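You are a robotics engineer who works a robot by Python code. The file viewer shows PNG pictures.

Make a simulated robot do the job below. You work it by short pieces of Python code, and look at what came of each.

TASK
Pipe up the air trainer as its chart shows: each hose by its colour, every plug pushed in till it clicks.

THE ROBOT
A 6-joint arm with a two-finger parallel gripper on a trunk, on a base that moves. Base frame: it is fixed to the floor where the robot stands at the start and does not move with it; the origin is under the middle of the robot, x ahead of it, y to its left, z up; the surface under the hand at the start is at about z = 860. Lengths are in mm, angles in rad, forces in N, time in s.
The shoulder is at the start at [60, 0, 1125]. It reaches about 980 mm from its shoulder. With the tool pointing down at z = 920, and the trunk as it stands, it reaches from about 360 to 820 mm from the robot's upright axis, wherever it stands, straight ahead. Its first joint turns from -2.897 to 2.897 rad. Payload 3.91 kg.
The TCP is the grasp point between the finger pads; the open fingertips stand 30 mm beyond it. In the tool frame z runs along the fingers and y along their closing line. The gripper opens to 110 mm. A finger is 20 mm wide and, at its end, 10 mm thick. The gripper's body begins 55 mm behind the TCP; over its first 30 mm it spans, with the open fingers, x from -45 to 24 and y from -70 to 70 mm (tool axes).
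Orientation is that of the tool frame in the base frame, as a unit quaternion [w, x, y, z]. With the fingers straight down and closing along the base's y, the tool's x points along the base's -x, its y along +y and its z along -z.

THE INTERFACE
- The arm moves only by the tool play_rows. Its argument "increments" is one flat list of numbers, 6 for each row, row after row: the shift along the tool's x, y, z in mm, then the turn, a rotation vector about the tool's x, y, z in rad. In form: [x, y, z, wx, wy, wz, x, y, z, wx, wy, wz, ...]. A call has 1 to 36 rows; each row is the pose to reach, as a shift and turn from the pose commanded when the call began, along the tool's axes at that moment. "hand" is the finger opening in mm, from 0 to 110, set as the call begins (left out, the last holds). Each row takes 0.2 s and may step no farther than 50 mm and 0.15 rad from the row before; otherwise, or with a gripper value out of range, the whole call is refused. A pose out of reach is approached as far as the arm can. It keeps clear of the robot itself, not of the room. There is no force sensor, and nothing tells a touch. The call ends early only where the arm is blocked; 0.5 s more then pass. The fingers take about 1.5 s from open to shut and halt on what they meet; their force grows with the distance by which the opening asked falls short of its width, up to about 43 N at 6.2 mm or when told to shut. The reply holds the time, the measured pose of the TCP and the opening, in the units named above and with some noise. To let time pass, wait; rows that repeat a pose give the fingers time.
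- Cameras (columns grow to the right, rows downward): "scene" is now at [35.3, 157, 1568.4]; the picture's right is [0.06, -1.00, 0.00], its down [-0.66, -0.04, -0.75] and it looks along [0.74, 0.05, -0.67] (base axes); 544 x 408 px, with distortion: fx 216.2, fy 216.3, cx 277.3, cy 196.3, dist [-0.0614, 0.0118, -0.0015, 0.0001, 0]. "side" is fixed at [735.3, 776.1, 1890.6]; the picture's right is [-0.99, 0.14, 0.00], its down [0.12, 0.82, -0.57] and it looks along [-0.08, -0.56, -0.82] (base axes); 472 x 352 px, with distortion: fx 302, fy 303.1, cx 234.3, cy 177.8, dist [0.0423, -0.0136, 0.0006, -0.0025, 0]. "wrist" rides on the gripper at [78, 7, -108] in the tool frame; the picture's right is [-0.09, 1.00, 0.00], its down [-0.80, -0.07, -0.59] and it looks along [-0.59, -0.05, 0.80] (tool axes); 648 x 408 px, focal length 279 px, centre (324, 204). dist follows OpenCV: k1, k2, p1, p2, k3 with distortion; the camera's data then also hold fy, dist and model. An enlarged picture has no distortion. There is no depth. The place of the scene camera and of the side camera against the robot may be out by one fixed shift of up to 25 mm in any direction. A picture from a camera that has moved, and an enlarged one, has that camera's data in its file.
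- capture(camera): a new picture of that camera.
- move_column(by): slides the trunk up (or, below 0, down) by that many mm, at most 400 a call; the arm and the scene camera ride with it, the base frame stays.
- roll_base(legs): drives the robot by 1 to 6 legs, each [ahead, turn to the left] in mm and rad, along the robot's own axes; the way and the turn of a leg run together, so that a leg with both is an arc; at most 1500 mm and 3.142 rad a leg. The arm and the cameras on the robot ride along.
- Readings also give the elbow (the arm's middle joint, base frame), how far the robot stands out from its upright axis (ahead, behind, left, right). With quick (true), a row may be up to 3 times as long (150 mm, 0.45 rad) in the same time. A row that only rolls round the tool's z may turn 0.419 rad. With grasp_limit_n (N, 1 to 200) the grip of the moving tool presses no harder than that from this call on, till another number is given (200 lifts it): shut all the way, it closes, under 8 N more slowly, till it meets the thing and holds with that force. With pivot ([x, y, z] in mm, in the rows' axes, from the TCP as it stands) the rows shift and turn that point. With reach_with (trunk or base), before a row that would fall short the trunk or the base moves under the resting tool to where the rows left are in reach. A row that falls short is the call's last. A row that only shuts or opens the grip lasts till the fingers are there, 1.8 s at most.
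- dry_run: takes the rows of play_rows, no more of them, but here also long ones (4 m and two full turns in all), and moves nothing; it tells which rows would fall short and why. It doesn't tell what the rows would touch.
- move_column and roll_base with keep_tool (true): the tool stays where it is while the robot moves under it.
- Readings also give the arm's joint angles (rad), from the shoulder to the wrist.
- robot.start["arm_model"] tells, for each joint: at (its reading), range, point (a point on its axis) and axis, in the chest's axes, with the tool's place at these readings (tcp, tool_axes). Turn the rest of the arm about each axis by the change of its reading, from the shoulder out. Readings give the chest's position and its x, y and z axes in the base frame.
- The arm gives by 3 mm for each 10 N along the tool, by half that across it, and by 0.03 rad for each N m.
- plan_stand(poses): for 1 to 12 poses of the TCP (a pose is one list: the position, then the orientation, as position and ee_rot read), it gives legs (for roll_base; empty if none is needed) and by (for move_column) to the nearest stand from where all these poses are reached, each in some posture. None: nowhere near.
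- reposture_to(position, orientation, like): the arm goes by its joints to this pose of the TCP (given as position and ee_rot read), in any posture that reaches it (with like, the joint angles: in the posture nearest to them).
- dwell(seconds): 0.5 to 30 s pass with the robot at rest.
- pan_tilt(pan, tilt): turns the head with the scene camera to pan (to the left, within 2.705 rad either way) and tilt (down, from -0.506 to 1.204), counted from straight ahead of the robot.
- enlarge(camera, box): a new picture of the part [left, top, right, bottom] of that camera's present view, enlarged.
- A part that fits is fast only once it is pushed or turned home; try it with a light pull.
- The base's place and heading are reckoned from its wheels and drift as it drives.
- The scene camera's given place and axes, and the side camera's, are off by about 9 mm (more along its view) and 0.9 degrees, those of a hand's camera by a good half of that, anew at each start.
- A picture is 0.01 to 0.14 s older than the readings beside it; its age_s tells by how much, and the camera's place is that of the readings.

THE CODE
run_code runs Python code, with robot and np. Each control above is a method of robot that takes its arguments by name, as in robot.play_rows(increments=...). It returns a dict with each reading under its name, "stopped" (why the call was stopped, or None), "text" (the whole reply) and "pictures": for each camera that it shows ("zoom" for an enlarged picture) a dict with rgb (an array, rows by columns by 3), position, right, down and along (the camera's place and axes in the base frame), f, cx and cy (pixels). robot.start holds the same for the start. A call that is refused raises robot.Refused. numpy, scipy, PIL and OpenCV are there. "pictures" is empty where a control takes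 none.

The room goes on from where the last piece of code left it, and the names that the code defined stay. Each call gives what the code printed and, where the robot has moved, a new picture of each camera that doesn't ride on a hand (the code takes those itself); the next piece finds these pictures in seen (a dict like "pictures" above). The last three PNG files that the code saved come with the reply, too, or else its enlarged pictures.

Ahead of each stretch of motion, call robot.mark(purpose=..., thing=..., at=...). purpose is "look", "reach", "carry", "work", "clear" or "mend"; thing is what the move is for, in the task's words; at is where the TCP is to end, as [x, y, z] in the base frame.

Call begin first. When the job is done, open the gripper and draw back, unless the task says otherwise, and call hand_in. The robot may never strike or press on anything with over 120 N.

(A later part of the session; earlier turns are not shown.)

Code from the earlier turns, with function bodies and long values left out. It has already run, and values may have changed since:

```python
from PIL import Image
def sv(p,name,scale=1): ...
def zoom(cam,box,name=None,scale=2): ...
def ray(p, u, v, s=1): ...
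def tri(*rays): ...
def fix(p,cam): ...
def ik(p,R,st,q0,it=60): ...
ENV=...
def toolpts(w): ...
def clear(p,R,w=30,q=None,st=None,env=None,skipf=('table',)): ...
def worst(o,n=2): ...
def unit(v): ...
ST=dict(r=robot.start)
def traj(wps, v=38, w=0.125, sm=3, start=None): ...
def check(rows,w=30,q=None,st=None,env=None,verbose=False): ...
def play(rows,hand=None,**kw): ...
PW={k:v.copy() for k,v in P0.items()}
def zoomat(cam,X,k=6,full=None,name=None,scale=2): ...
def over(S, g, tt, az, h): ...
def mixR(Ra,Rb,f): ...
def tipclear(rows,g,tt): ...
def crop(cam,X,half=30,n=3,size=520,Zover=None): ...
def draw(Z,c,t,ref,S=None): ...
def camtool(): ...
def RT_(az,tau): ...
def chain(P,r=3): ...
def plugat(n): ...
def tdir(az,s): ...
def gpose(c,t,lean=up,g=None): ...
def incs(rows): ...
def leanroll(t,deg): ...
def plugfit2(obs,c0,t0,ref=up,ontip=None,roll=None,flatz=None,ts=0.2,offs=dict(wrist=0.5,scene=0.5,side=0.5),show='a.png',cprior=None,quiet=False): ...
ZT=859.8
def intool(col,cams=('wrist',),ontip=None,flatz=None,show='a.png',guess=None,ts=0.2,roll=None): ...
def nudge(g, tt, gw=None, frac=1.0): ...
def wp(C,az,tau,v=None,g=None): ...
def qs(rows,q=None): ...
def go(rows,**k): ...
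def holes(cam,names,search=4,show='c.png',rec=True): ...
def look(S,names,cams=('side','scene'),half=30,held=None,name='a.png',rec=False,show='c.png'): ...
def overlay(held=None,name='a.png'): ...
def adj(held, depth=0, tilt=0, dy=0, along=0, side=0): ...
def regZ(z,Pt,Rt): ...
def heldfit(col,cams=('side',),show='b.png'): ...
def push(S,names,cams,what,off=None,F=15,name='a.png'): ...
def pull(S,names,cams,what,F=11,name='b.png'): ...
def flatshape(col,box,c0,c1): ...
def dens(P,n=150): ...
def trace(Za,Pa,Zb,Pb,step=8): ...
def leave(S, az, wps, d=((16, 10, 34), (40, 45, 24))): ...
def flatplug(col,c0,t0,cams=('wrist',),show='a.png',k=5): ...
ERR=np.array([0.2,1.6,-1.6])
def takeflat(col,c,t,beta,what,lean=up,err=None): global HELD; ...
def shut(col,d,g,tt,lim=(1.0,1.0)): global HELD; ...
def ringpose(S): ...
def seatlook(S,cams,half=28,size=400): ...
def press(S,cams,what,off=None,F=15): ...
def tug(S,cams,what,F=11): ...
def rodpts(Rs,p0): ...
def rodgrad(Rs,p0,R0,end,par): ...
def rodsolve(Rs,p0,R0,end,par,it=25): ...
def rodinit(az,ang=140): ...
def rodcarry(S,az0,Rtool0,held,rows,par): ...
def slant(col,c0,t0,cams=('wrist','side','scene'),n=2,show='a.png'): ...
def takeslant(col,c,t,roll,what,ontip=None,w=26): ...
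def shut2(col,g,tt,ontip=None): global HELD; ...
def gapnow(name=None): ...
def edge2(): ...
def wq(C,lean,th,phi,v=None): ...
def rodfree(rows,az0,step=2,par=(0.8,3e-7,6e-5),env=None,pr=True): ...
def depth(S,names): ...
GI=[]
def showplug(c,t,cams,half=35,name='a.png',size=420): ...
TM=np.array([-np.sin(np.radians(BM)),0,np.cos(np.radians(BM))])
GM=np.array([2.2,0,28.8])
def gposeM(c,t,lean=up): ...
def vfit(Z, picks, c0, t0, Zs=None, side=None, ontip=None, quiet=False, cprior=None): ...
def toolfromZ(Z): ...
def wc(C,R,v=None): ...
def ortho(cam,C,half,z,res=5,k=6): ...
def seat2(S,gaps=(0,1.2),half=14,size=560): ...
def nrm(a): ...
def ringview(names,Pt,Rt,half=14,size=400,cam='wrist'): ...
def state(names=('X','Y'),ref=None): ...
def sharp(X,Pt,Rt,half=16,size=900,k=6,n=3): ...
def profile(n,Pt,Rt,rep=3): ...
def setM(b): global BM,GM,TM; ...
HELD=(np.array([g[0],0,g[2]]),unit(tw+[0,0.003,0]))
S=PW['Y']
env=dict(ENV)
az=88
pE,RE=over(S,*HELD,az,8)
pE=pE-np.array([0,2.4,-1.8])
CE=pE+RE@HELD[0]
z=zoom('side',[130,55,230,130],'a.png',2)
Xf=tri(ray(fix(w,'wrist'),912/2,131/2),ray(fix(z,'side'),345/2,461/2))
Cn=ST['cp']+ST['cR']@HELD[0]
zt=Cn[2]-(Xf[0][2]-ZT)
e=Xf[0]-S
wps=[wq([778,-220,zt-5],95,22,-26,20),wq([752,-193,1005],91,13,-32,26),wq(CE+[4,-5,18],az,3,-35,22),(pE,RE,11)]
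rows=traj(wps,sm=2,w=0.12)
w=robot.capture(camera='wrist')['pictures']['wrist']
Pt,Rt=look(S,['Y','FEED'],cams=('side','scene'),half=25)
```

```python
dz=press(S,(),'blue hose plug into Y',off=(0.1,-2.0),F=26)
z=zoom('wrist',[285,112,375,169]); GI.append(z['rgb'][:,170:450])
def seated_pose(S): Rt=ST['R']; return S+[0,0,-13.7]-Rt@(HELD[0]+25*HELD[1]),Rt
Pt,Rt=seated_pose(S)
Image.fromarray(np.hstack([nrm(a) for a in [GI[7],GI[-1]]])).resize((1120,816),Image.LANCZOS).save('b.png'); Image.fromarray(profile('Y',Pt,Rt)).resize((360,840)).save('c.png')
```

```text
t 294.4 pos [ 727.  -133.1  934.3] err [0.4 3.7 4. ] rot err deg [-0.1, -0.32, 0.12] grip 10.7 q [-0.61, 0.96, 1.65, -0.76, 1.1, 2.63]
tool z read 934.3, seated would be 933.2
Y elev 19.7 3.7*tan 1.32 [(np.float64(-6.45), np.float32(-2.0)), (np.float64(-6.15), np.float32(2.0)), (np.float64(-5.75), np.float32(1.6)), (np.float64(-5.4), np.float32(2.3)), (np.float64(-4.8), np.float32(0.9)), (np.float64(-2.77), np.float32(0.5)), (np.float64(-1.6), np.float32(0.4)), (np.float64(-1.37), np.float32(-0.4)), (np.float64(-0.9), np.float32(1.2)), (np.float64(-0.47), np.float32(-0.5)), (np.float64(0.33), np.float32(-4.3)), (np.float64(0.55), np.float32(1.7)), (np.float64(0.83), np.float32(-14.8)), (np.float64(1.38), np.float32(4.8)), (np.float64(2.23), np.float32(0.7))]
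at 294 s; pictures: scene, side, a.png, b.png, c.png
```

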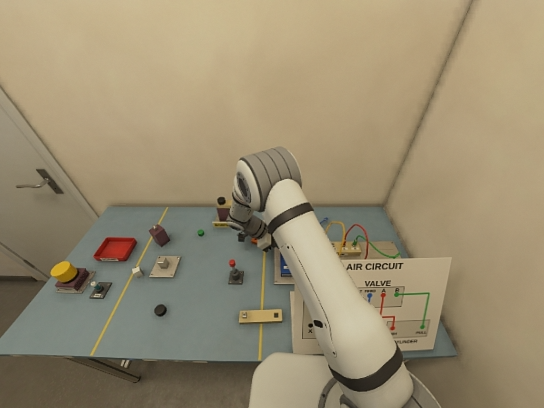

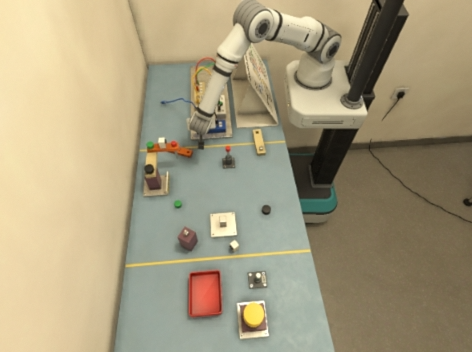

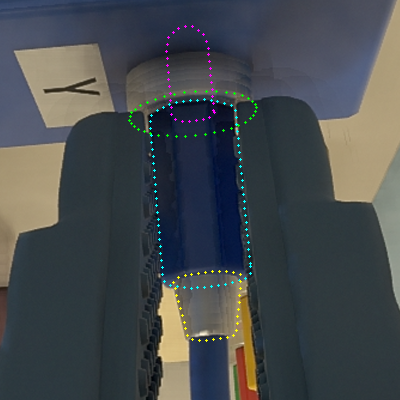

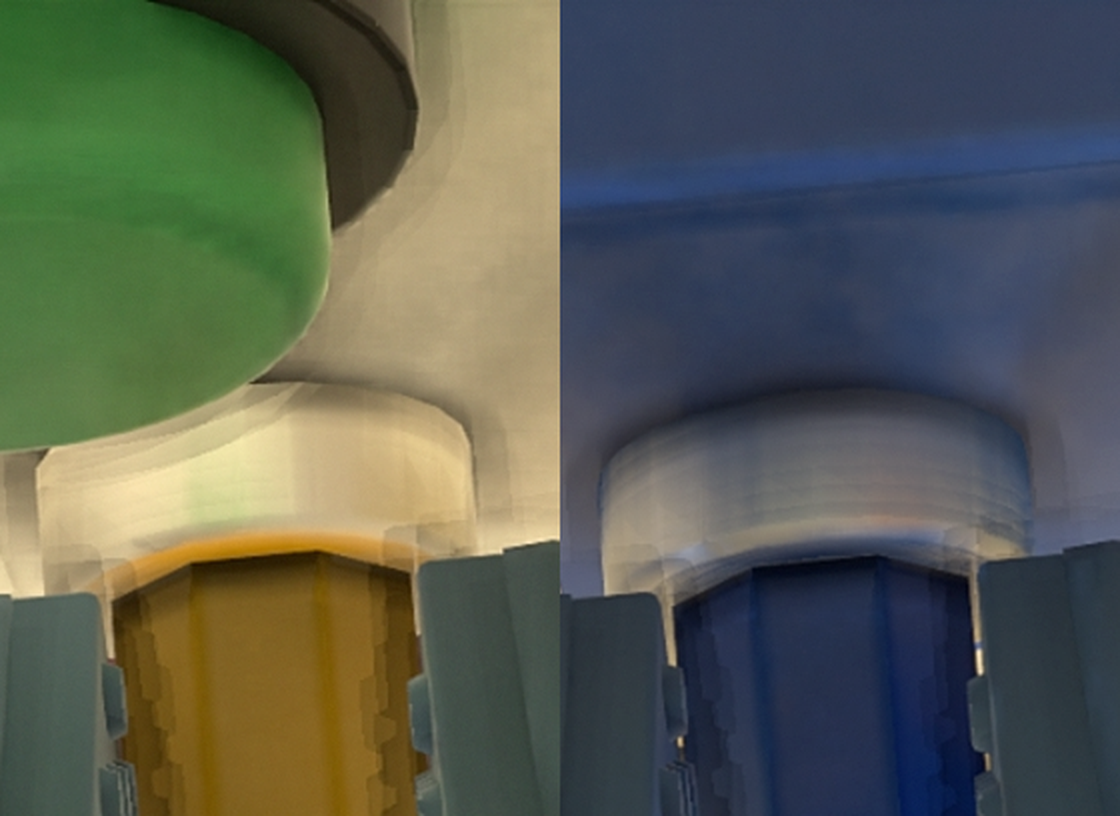

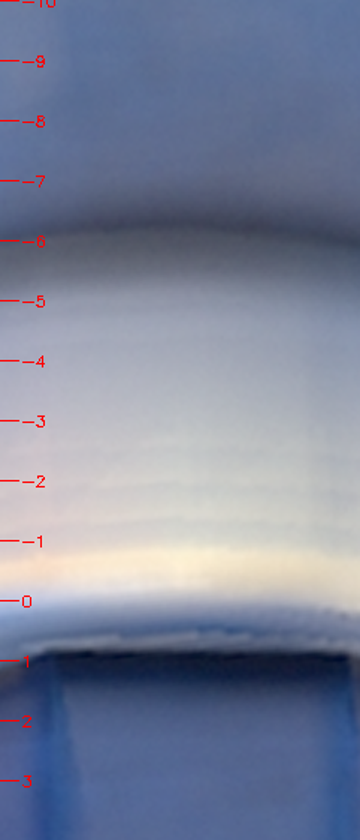

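```python
dz=tug(S,(),'blue hose plug in Y',F=7.5)
z=zoom('wrist',[285,112,375,169]); GI.append(z['rgb'][:,170:450]); Pt,Rt=seated_pose(S); profile('Y',Pt,Rt)
Image.fromarray(np.hstack([nrm(a) for a in GI[-2:]])).resize((1120,816),Image.LANCZOS).save('b.png')
ENV['pY']=plugat('Y')
w=robot.capture(camera='wrist')['pictures']['wrist']; sv(w,'w.png',2)
X0=np.array([888,-335,876.]); CSs=[crop('wrist',X0,40,size=600,Zover=(Pt,Rt)),crop('side',X0,40,size=600,n=4),crop('scene',X0,40,size=600,n=4)]
Image.fromarray(np.hstack([Z['rgb'] for Z in CSs])).save('a.png')
```

```text
t 295.4 pos [ 727.  -133.4  934.5] err [ 0.3  0.9 -3.5] rot err deg [0.33, -0.19, 0.24] grip 10.7 q [-0.61, 0.96, 1.66, -0.76, 1.09, 2.63]
tool z read 934.5, seated would be 933.3
Y elev 20.1 3.7*tan 1.36 [(np.float64(-6.47), np.float32(-1.8)), (np.float64(-6.12), np.float32(2.2)), (np.float64(-5.62), np.float32(1.7)), (np.float64(-5.37), np.float32(2.2)), (np.float64(-4.77), np.float32(0.9)), (np.float64(-2.77), np.float32(0.4)), (np.float64(-1.7), np.float32(0.4)), (np.float64(-0.92), np.float32(1.0)), (np.float64(-0.45), np.float32(-0.9)), (np.float64(0.1), np.float32(-2.9)), (np.float64(0.35), np.float32(-3.9)), (np.float64(0.58), np.float32(1.3)), (np.float64(0.93), np.float32(-13.2)), (np.float64(1.5), np.float32(4.8)), (np.float64(2.3), np.float32(0.7))]
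at 295 s; pictures: scene, side, b.png, w.png, a.png
```

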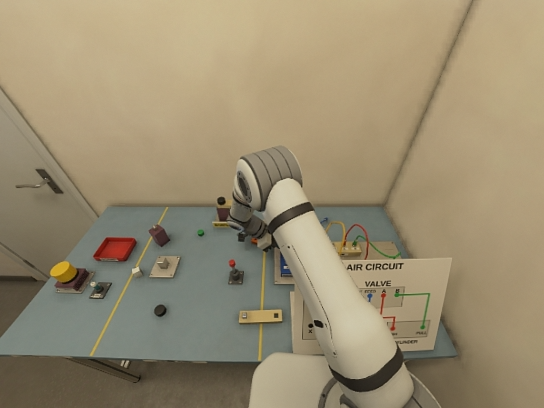

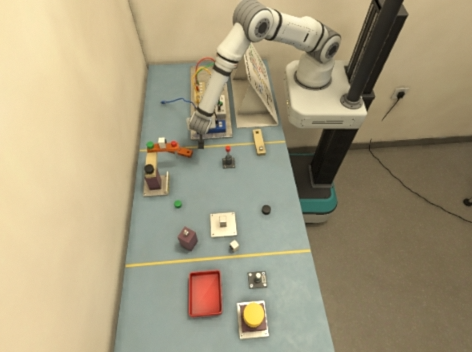

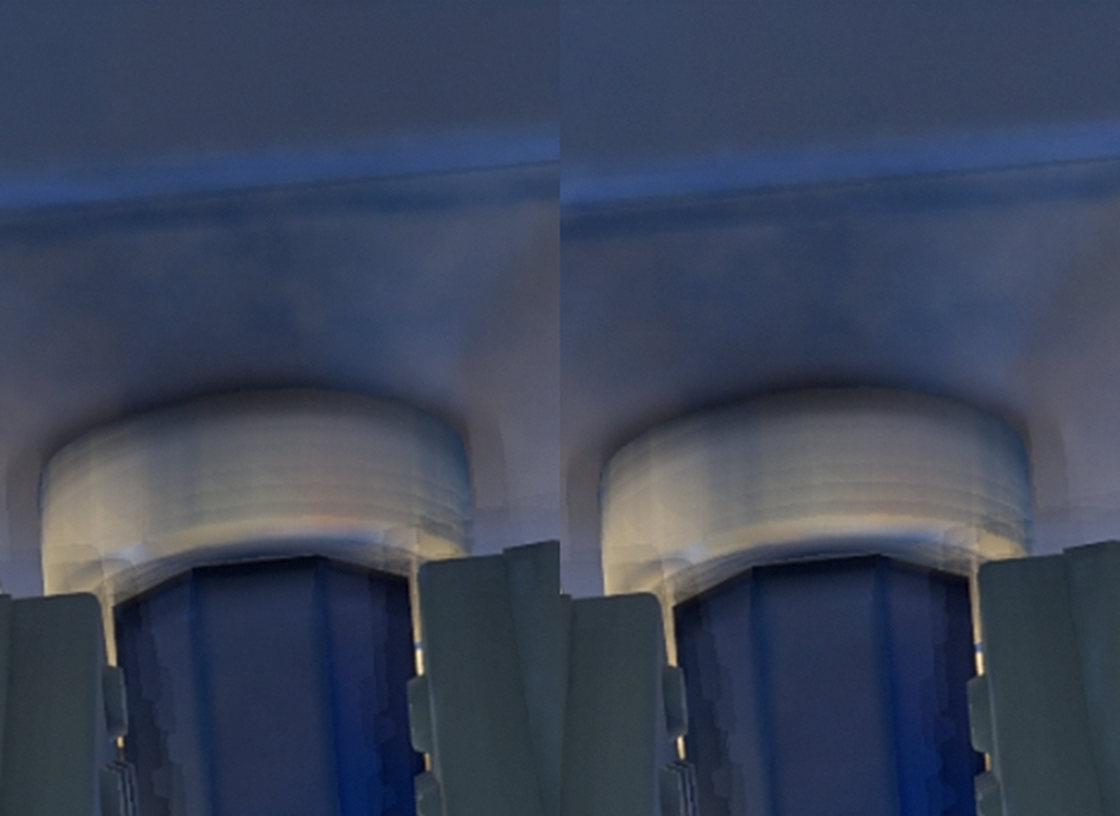

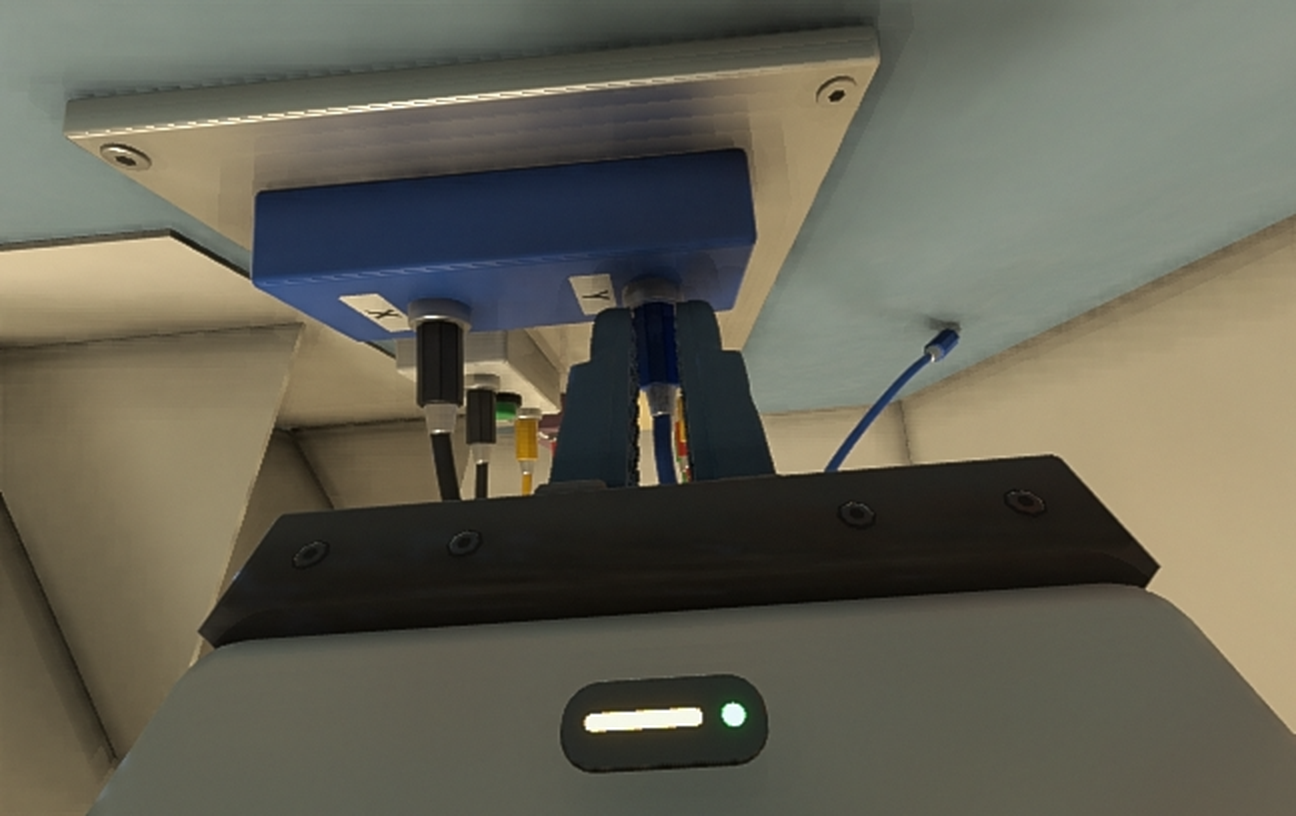

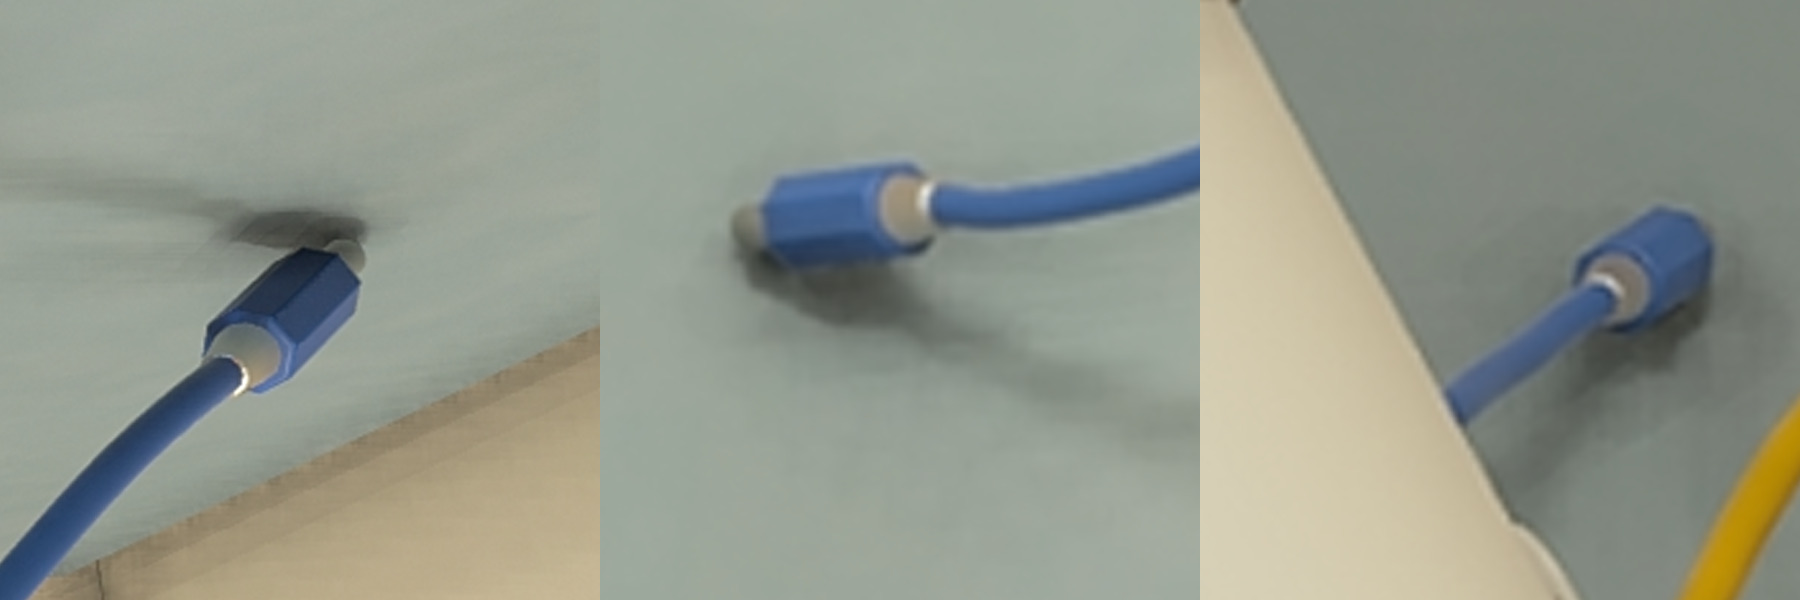

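```python
pk=[(0,-1,(207,326)),(1,-1,(239,308)),(2,-1,(273,316)),(3,-1,(295,346)),(4,-1,(289,379)),(5,-1,(258,393)),(0,1,(274,265)),(1,1,(305,248)),(2,1,(338,255)),(3,1,(359,283)),(4,1,(355,314))]
cF,tF,rf=vfit(CSs[0],pk,X0,tdir(-35,35),CSs[1],[(-12,(303,209)),(12,(195,222)),(22,(150,228))],ontip=ZT)
Image.fromarray(np.hstack([draw(Z,cF,tF,rf) for Z in CSs])).save('a.png')
Zsd=fix(zoomat('side',np.array([820,-260,940.]),4,name='b.png',scale=2),'side')
Zsc=fix(zoomat('scene',np.array([820,-260,940.]),5,name='c.png',scale=2),'scene')
```

```text
c [ 894.6 -355.9  873.3] az -37.2 slope 29.0 leanroll 12 tipz 859.6 cost 1.7 [-0.1  0.1]
at 295 s; pictures: a.png, b.png, c.png
```

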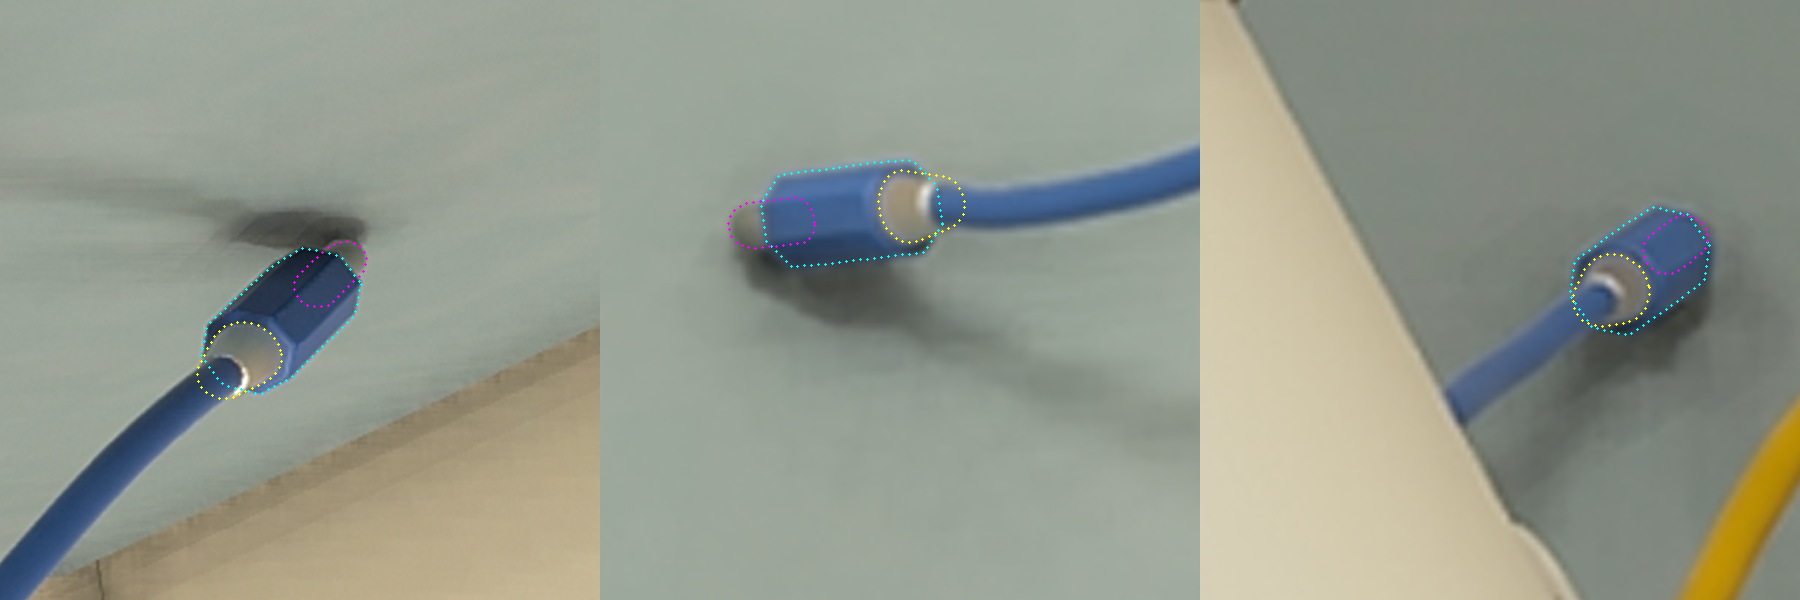

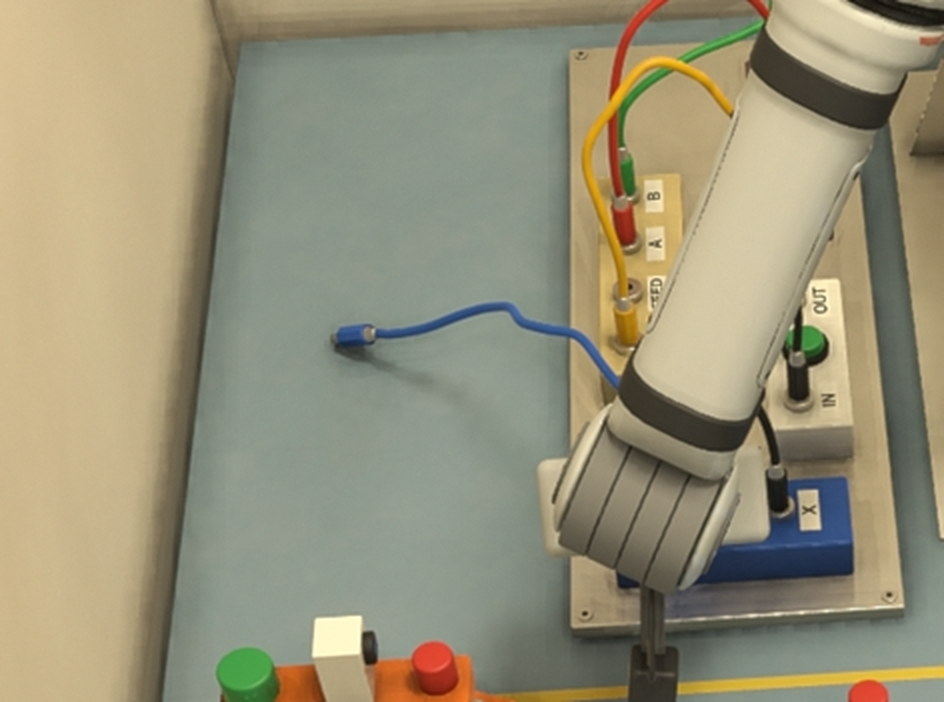

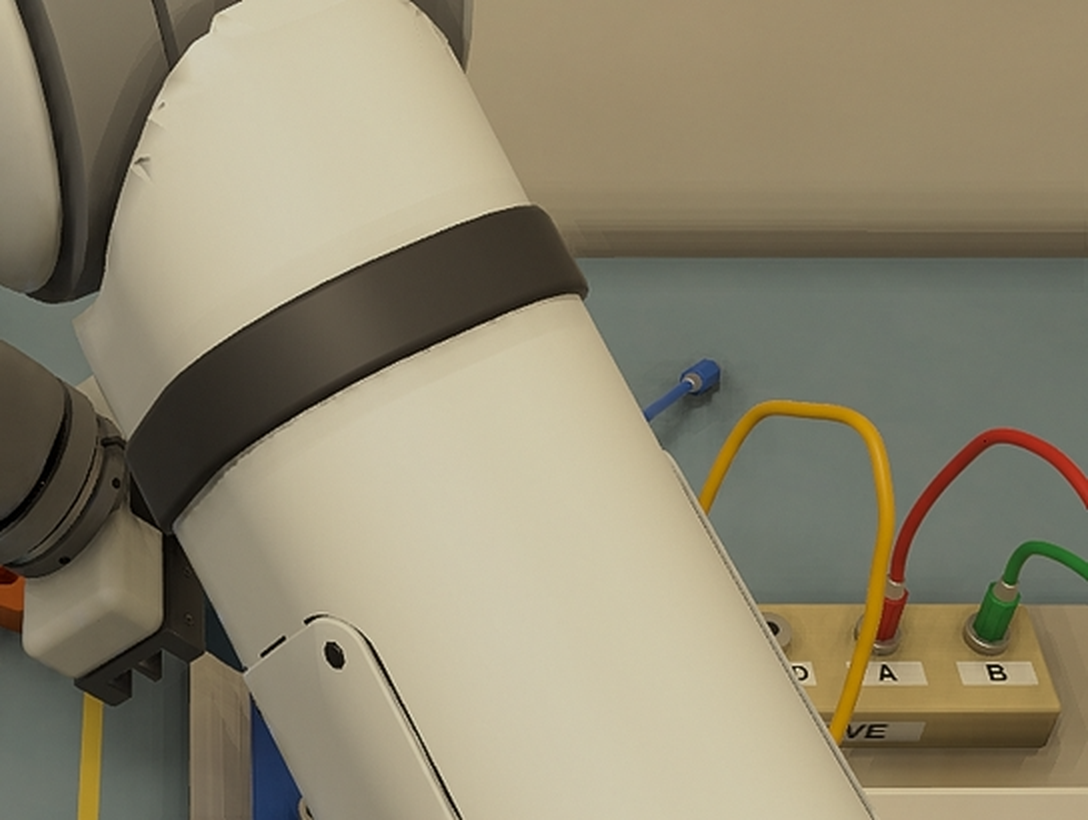

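```python
Zw=fix(w,'wrist'); Hs=[(378,333),(410,330),(450,318),(490,307),(510,308),(525,324),(555,330),(580,337),(600,362),(618,385)]; Hw=[(928,357),(905,380),(880,405),(855,435),(832,468)]
HB=trace(Zsd,Hs,Zw,Hw); print(HB.round()[::3].tolist())
ENV['hblu']=chain([PW['Y']+[0,0,25],PW['Y']+[2,-4,58],[742,-185,985],[770,-225,985],[795,-268,965],[820,-300,935],[850,-322,902],[875,-340,887]])
env=dict(ENV)
for b in (44,48,52):
    setM(b); pG,RG=gposeM(cF,tF,leanroll(tF,12)); q,ok=ik(pG,RG,ST['st'],np.array([0,1,1.4,0,0.8,0.5]))
    T=toolpts(24); X=T[:20,:3]@RG.T+pG
    print(b,ok,np.round(q,2).tolist(),worst(clear(pG,RG,24,q,ST['st'],env),3),'low %.1f'%((X[:,2]-T[:20,3]).min()-ZT))
    for a in (-12,-4,4):
        p,R=over(PW['FEED'],GM,TM,a,-13.7); q2,ok2=ik(p,R,ST['st'],np.array([0,1.1,1.2,0,1.5,0]))
        print('   FEED',a,ok2,np.round(q2,2).tolist(),worst(clear(p,R,22,q2,ST['st'],{k:v for k,v in env.items() if k!='hblu'}),6))
setM(48); pG,RG=gposeM(cF,tF,leanroll(tF,12)); pre=pG-38*RG[:,2]+[0,0,3]-ERR; Rm=RT_(88,24)
wps=leave(S,88,[([790,-120,1035],mixR(Rm,RG,0.35),40),([862,-210,1045],mixR(Rm,RG,0.7),40),([885,-305,1005],mixR(Rm,RG,0.97),36),(pre-20*RG[:,2]+[3,0,0],RG,28),(pre,RG,16)])
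rows=traj(wps,sm=2.5,w=0.13); check(rows,24,verbose=True);
```

```text
[[879.0, -343.0, 885.0], [862.0, -328.0, 897.0], [848.0, -319.0, 908.0], [835.0, -312.0, 918.0], [823.0, -304.0, 928.0], [812.0, -294.0, 938.0], [801.0, -283.0, 948.0]]
44 True [-0.08, 1.06, 1.37, -0.53, 0.6, 0.88] [('hblu', 11), ('hyel', 44), ('wallB', 70)] low 7.5
   FEED -12 True [0.04, 1.17, 1.15, 0.01, 1.59, 0.01] [('valve', 5), ('pA', 15), ('hred', 16), ('pPILOT', 16), ('hyel', 21), ('plate', 38)]
   FEED -4 True [0.01, 1.17, 1.16, -0.06, 1.58, -0.06] [('valve', 5), ('pA', 16), ('pPILOT', 16), ('hred', 20), ('hyel', 21), ('plate', 38)]
   FEED 4 True [-0.02, 1.16, 1.18, -0.13, 1.56, -0.14] [('valve', 5), ('pPILOT', 15), ('hyel', 16), ('pA', 16), ('hred', 23), ('plate', 38)]
48 True [-0.07, 1.08, 1.3, -0.42, 0.69, 0.77] [('hblu', 17), ('hyel', 51), ('wallB', 64)] low 7.8
   FEED -12 True [0.04, 1.22, 1.08, 0.01, 1.68, 0.01] [('valve', 4), ('pA', 15), ('pPILOT', 17), ('hred', 17), ('hyel', 21), ('plate', 37)]
   FEED -4 True [0.01, 1.22, 1.08, -0.06, 1.68, -0.06] [('valve', 4), ('pA', 16), ('pPILOT', 16), ('hyel', 21), ('hred', 22), ('plate', 37)]
   FEED 4 True [-0.03, 1.21, 1.1, -0.14, 1.66, -0.14] [('valve', 4), ('pPILOT', 16), ('pA', 16), ('hyel', 18), ('hred', 24), ('plate', 37)]
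52 True [-0.06, 1.11, 1.23, -0.33, 0.78, 0.68] [('hblu', 17), ('wallB', 58), ('hyel', 59)] low 8.0
   FEED -12 True [0.04, 1.27, 1.0, 0.02, 1.78, 0.01] [('valve', 3), ('pA', 16), ('pPILOT', 17), ('hred', 18), ('hyel', 22), ('plate', 36)]
   FEED -4 True [0.01, 1.27, 1.01, -0.07, 1.77, -0.06] [('valve', 3), ('pA', 16), ('pPILOT', 16), ('hyel', 21), ('hred', 22), ('wallB', 35)]
   FEED 4 True [-0.03, 1.26, 1.03, -0.15, 1.75, -0.14] [('valve', 3), ('pPILOT', 16), ('pA', 16), ('hyel', 19), ('hred', 24), ('plate', 36)]
0 [ 726.7 -134.4  937.7] [-0.61, 0.95, 1.66, -0.75, 1.1, 2.62] [('pY', 5), ('supply', 9)]
1 [ 726.7 -133.1  937.9] [-0.61, 0.95, 1.66, -0.74, 1.09, 2.62] [('pY', 5), ('supply', 9)]
2 [ 726.9 -128.1  940.8] [-0.61, 0.92, 1.67, -0.71, 1.05, 2.59] [('pY', 7), ('supply', 11)]
3 [ 727.2 -118.2  950.3] [-0.6, 0.88, 1.69, -0.64, 0.99, 2.53] [('pY', 15), ('hblu', 19)]
4 [ 729.  -106.9  965.9] [-0.59, 0.83, 1.71, -0.56, 0.93, 2.45] [('pY', 30), ('hblu', 31)]
5 [ 737.8 -102.1  985.1] [-0.57, 0.78, 1.7, -0.51, 0.91, 2.33] [('hblu', 36), ('pY', 43)]
6 [ 754.3 -105.5 1004. ] [-0.55, 0.76, 1.67, -0.48, 0.92, 2.18] [('hblu', 38), ('pY', 55)]
7 [ 775.9 -116.  1021.2] [-0.51, 0.75, 1.62, -0.47, 0.94, 1.99] [('hblu', 46), ('pY', 71)]
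8 [ 798.6 -134.3 1033.2] [-0.47, 0.75, 1.58, -0.46, 0.94, 1.8] [('hblu', 52), ('hblk', 85)]
9 [ 822.7 -160.8 1039.5] [-0.41, 0.76, 1.53, -0.45, 0.94, 1.6] [('hblu', 59), ('hblk', 90)]
10 [ 845.6 -191.8 1041.2] [-0.35, 0.79, 1.48, -0.44, 0.92, 1.4] [('hblu', 63), ('hblk', 103)]
11 [ 862.4 -223.3 1036.7] [-0.29, 0.81, 1.44, -0.42, 0.9, 1.22] [('hblu', 68), ('wallB', 93)]
12 [ 872.9 -255.2 1026. ] [-0.23, 0.84, 1.42, -0.41, 0.87, 1.06] [('hblu', 66), ('wallB', 84)]
13 [ 880.2 -285.4 1011.4] [-0.18, 0.87, 1.4, -0.39, 0.83, 0.91] [('hblu', 64), ('wallB', 78)]
14 [ 885.8 -309.7  993.5] [-0.14, 0.9, 1.38, -0.38, 0.8, 0.81] [('hblu', 60), ('wallB', 73)]
15 [ 889.2 -326.4  973.4] [-0.11, 0.94, 1.36, -0.39, 0.77, 0.77] [('hblu', 52), ('wallB', 70)]
16 [ 890.4 -336.1  955.6] [-0.09, 0.97, 1.35, -0.39, 0.75, 0.75] [('hblu', 39), ('wallB', 68)]
17 [ 890.4 -340.1  945.7] [-0.09, 0.99, 1.35, -0.4, 0.73, 0.75] [('hblu', 30), ('hyel', 64)]
18 [ 890.2 -341.   942.3] [-0.09, 1.0, 1.35, -0.4, 0.73, 0.76] [('hblu', 28), ('hyel', 62)]
rows 19 joint margin 0.38 max dq 0.20 q end [-0.09, 1.0, 1.35, -0.4, 0.73, 0.76] [('pY', (5, 0)), ('hblu', (9, 0)), ('supply', (9, 1)), ('pX', (34, 0))]
at 295 s; pictures: none, as the robot has not moved
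```

```python
robot.mark(purpose='reach',thing='blue hose free plug',at=pG.round().tolist()); go(rows,hand=24)
def pair(X,gt=None):
    global CSs,Pt,Rt
    CSs=[crop('wrist',X,20,size=600),crop('side',X,20,size=600,n=3)]
    for Z in CSs: Z['rgb']=(255*(Z['rgb']/255.)**0.75).astype(np.uint8)
    Pt,Rt=toolfromZ(CSs[0]); a=(cF,tF,rf) if gt is None else (Pt+Rt@gt[0],Rt@gt[1],Rt[:,1])
    Image.fromarray(np.vstack([np.hstack([Z['rgb'] for Z in CSs]),np.hstack([draw(Z,*a) for Z in CSs])])).save('a.png')
pair(cF)
```

```text
t 300.2 pos [ 889.3 -338.8  942. ] err [-0.9  2.2 -0.3] rot err deg [0.3, -0.01, -0.03] grip 23.8 q [-0.09, 1.0, 1.35, -0.39, 0.73, 0.75]
at 300 s; pictures: scene, side, a.png
```

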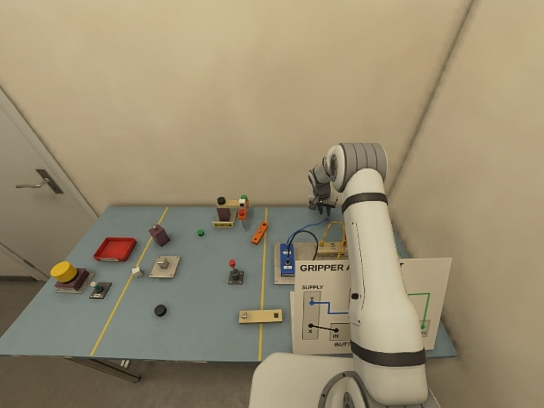

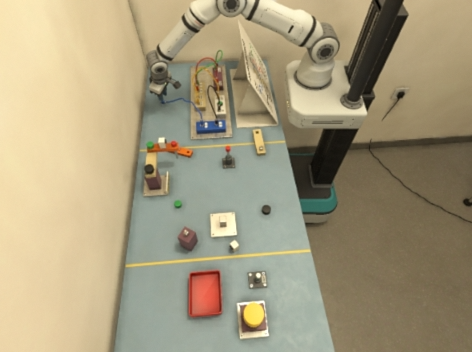

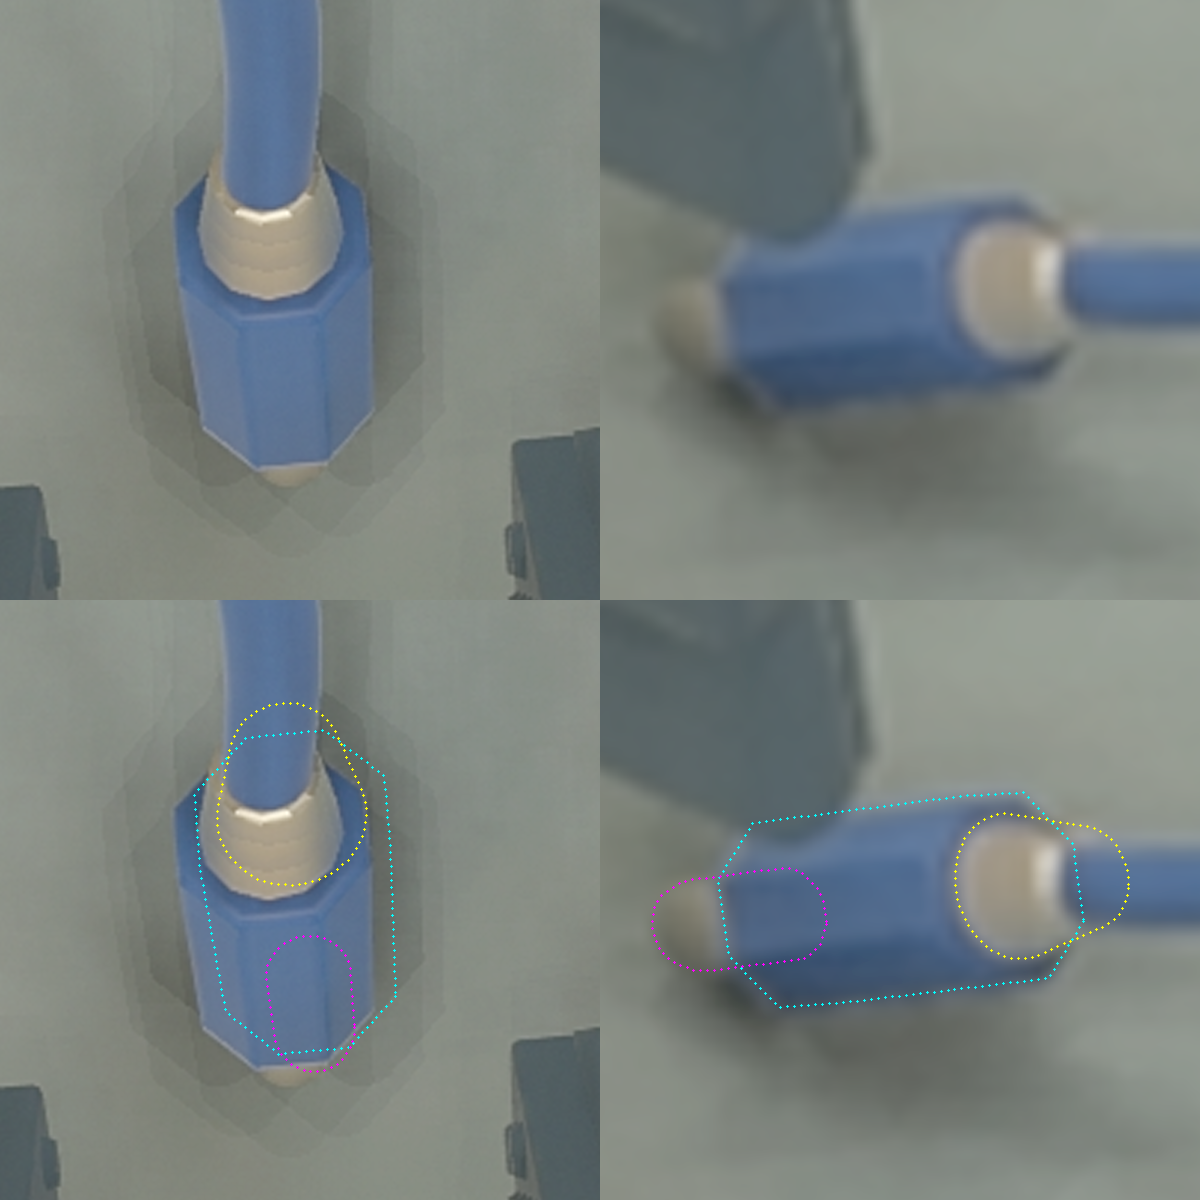

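```python
pk=[(0,-1,(174,210)),(1,-1,(180,280)),(2,-1,(240,325)),(3,-1,(319,319)),(4,-1,(372,262)),(5,-1,(363,192)),(1,1,(202,428)),(2,1,(257,469)),(3,1,(328,464)),(4,1,(373,412))]
c1,t1,rf=vfit(CSs[0],pk,cF,tF,ontip=ZT); print(Pt-ST['cp'])
cc=ST['cp']+ST['cR']@(Rt.T@(c1-Pt)); tc=ST['cR']@Rt.T@t1; print(cc-c1)
GM=np.array([1.8,0,28.8]); pc,RG=gposeM(cc,tc,leanroll(tc,12))
rows=traj([(pc-14*RG[:,2],RG,16),(pc,RG,9)],sm=1.5,w=0.1); check(rows,24); play(rows)
pair(c1,(GM,TM))
```

```text
c [ 895.  -358.   873.2] az -38.0 slope 28.0 leanroll 13 tipz 859.9 cost 0.9 [0. 0.]
[-0.9  0.9 -0.9]
[ 1.  -1.   0.9]
rows 5 joint margin 0.98 max dq 0.02 q end [-0.07, 1.08, 1.31, -0.44, 0.68, 0.8] [('hblu', (17, 2)), ('hyel', (51, 4)), ('wallB', (64, 4)), ('table', (81, 4))]
t 301.5 pos [ 894.9 -349.9  900.9] err [ 0.4  1.9 -1.2] rot err deg [0.21, -0.0, 0.32] grip 23.8 q [-0.08, 1.08, 1.31, -0.44, 0.67, 0.8]
at 302 s; pictures: scene, side, a.png
```

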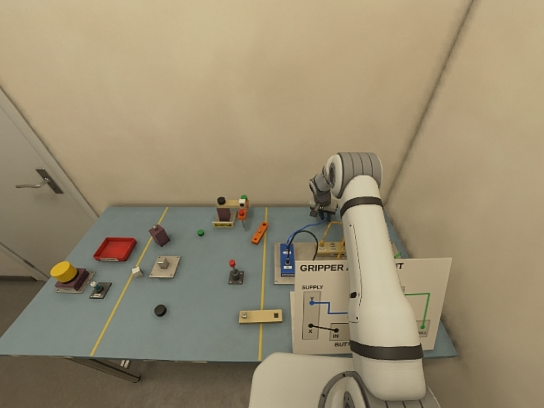

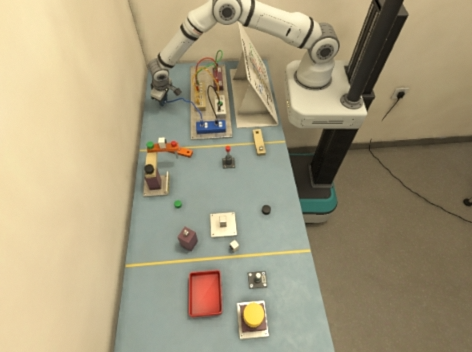

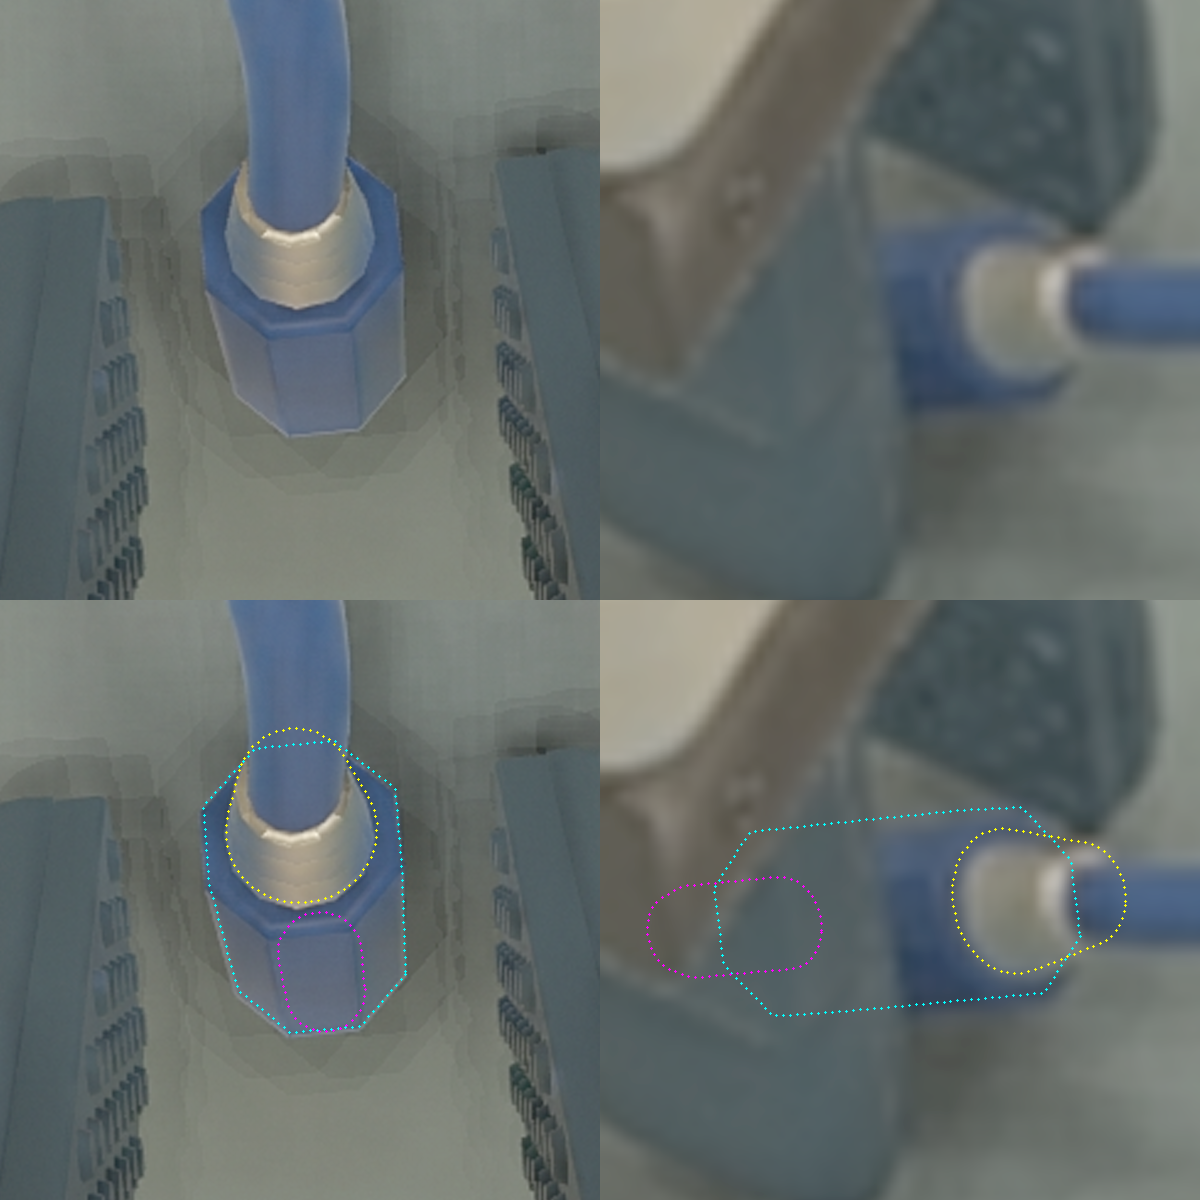

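```python
pk=[(0,-1,(201,213)),(1,-1,(206,287)),(2,-1,(268,339)),(3,-1,(352,333)),(4,-1,(403,268)),(5,-1,(396,194)),(1,1,(237,397)),(2,1,(288,437)),(3,1,(361,431)),(4,1,(406,378))]
c3,t3,rf3=vfit(CSs[0],pk,c1,t1,ontip=ZT); g=Rt.T@(c3-Pt); tt=Rt.T@t3; print(g,tt.round(3).tolist(),np.degrees(np.arctan2(tt[0],tt[2])),GM)
R=ST['cR'].copy(); play([(ST['cp'].copy(),R)],hand=0)
HELD=(np.array([g[0],0,g[2]]),unit([tt[0],0,tt[2]])); pair(c1,HELD)
S=PW['FEED']; env={k:v for k,v in ENV.items() if k!='hblu'}
az=-4; p,R=over(S,*HELD,az,8); p=p-np.array([0.3,1.8,-2.2]); R0=ST['cR'].copy(); C0=ST['cp']+R0@HELD[0]; C1=p+R@HELD[0]
wps=[wc(C0+[-8,3,24],mixR(R0,R,0.05),20),wc([835,-350,945],mixR(R0,R,0.4)),wc([775,-345,958],mixR(R0,R,0.85)),wc(C1+[8,0,12],R,22),(p,R,10)]
rows=traj(wps,sm=2); check(rows,11,env=env,verbose=True); print(tipclear(rows,*HELD))
print([round(np.linalg.norm(a+b@HELD[0]-PW['Y']-[0,0,11])) for a,b in rows])
```

```text
c [ 895.  -357.   873.8] az -37.8 slope 28.5 leanroll 12 tipz 860.3 cost 2.5 [0. 0.]
[ 2.  -0.  27.7] [-0.738, -0.001, 0.675] -47.58276959055565 [ 1.8  0.  28.8]
t 302.3 pos [ 895.1 -350.   900.7] err [ 0.6  1.8 -1.4] rot err deg [0.21, -0.0, 0.32] grip 10.5 q [-0.08, 1.08, 1.31, -0.44, 0.67, 0.8]
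0 [ 893.2 -351.4  906.9] [-0.07, 1.07, 1.31, -0.43, 0.69, 0.78] [('hyel', 51), ('wallB', 65)]
1 [ 888.3 -350.3  919.5] [-0.07, 1.05, 1.31, -0.38, 0.73, 0.72] [('hyel', 53), ('wallB', 67)]
2 [ 878.4 -349.3  935.3] [-0.06, 1.02, 1.3, -0.3, 0.82, 0.6] [('hyel', 54), ('wallB', 72)]
3 [ 865.3 -348.8  949.2] [-0.04, 1.01, 1.27, -0.22, 0.95, 0.47] [('hyel', 60), ('wallB', 69)]
4 [ 851.9 -348.4  962.2] [-0.03, 1.01, 1.24, -0.16, 1.07, 0.37] [('wallB', 63), ('hyel', 71)]
5 [ 839.2 -347.9  970.5] [-0.02, 1.03, 1.19, -0.12, 1.2, 0.28] [('wallB', 55), ('hyel', 81)]
6 [ 827.3 -347.5  973.6] [-0.01, 1.05, 1.15, -0.1, 1.32, 0.2] [('wallB', 47), ('valve', 75)]
7 [ 815.5 -347.   975.2] [-0.01, 1.08, 1.1, -0.08, 1.44, 0.13] [('wallB', 40), ('hred', 66)]
8 [ 803.6 -346.6  976.7] [0.0, 1.12, 1.06, -0.07, 1.56, 0.06] [('wallB', 33), ('hred', 54)]
9 [ 788.8 -345.9  975.6] [0.0, 1.15, 1.04, -0.06, 1.65, 0.01] [('wallB', 32), ('hyel', 40)]
10 [ 771.4 -345.2  970.5] [0.01, 1.16, 1.06, -0.06, 1.7, -0.04] [('hred', 28), ('hyel', 29)]
11 [ 758.7 -344.7  963.3] [0.01, 1.17, 1.09, -0.06, 1.71, -0.06] [('hred', 24), ('hyel', 25)]
12 [ 753.7 -344.6  957.7] [0.01, 1.17, 1.11, -0.07, 1.7, -0.07] [('pA', 22), ('hred', 23)]
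13 [ 752.3 -344.6  955.6] [0.01, 1.17, 1.11, -0.07, 1.69, -0.07] [('pA', 21), ('hred', 23)]
rows 14 joint margin 0.30 max dq 0.13 q end [0.01, 1.17, 1.11, -0.07, 1.69, -0.07] [('pA', (21, 13)), ('hred', (23, 13)), ('hyel', (24, 13)), ('pPILOT', (25, 13))]
{'table': 7, 'valve': 10, 'hblu': 15}
[264, 258, 248, 237, 228, 220, 213, 207, 202, 196, 192, 189, 187, 187]
at 302 s; pictures: scene, side, a.png
```

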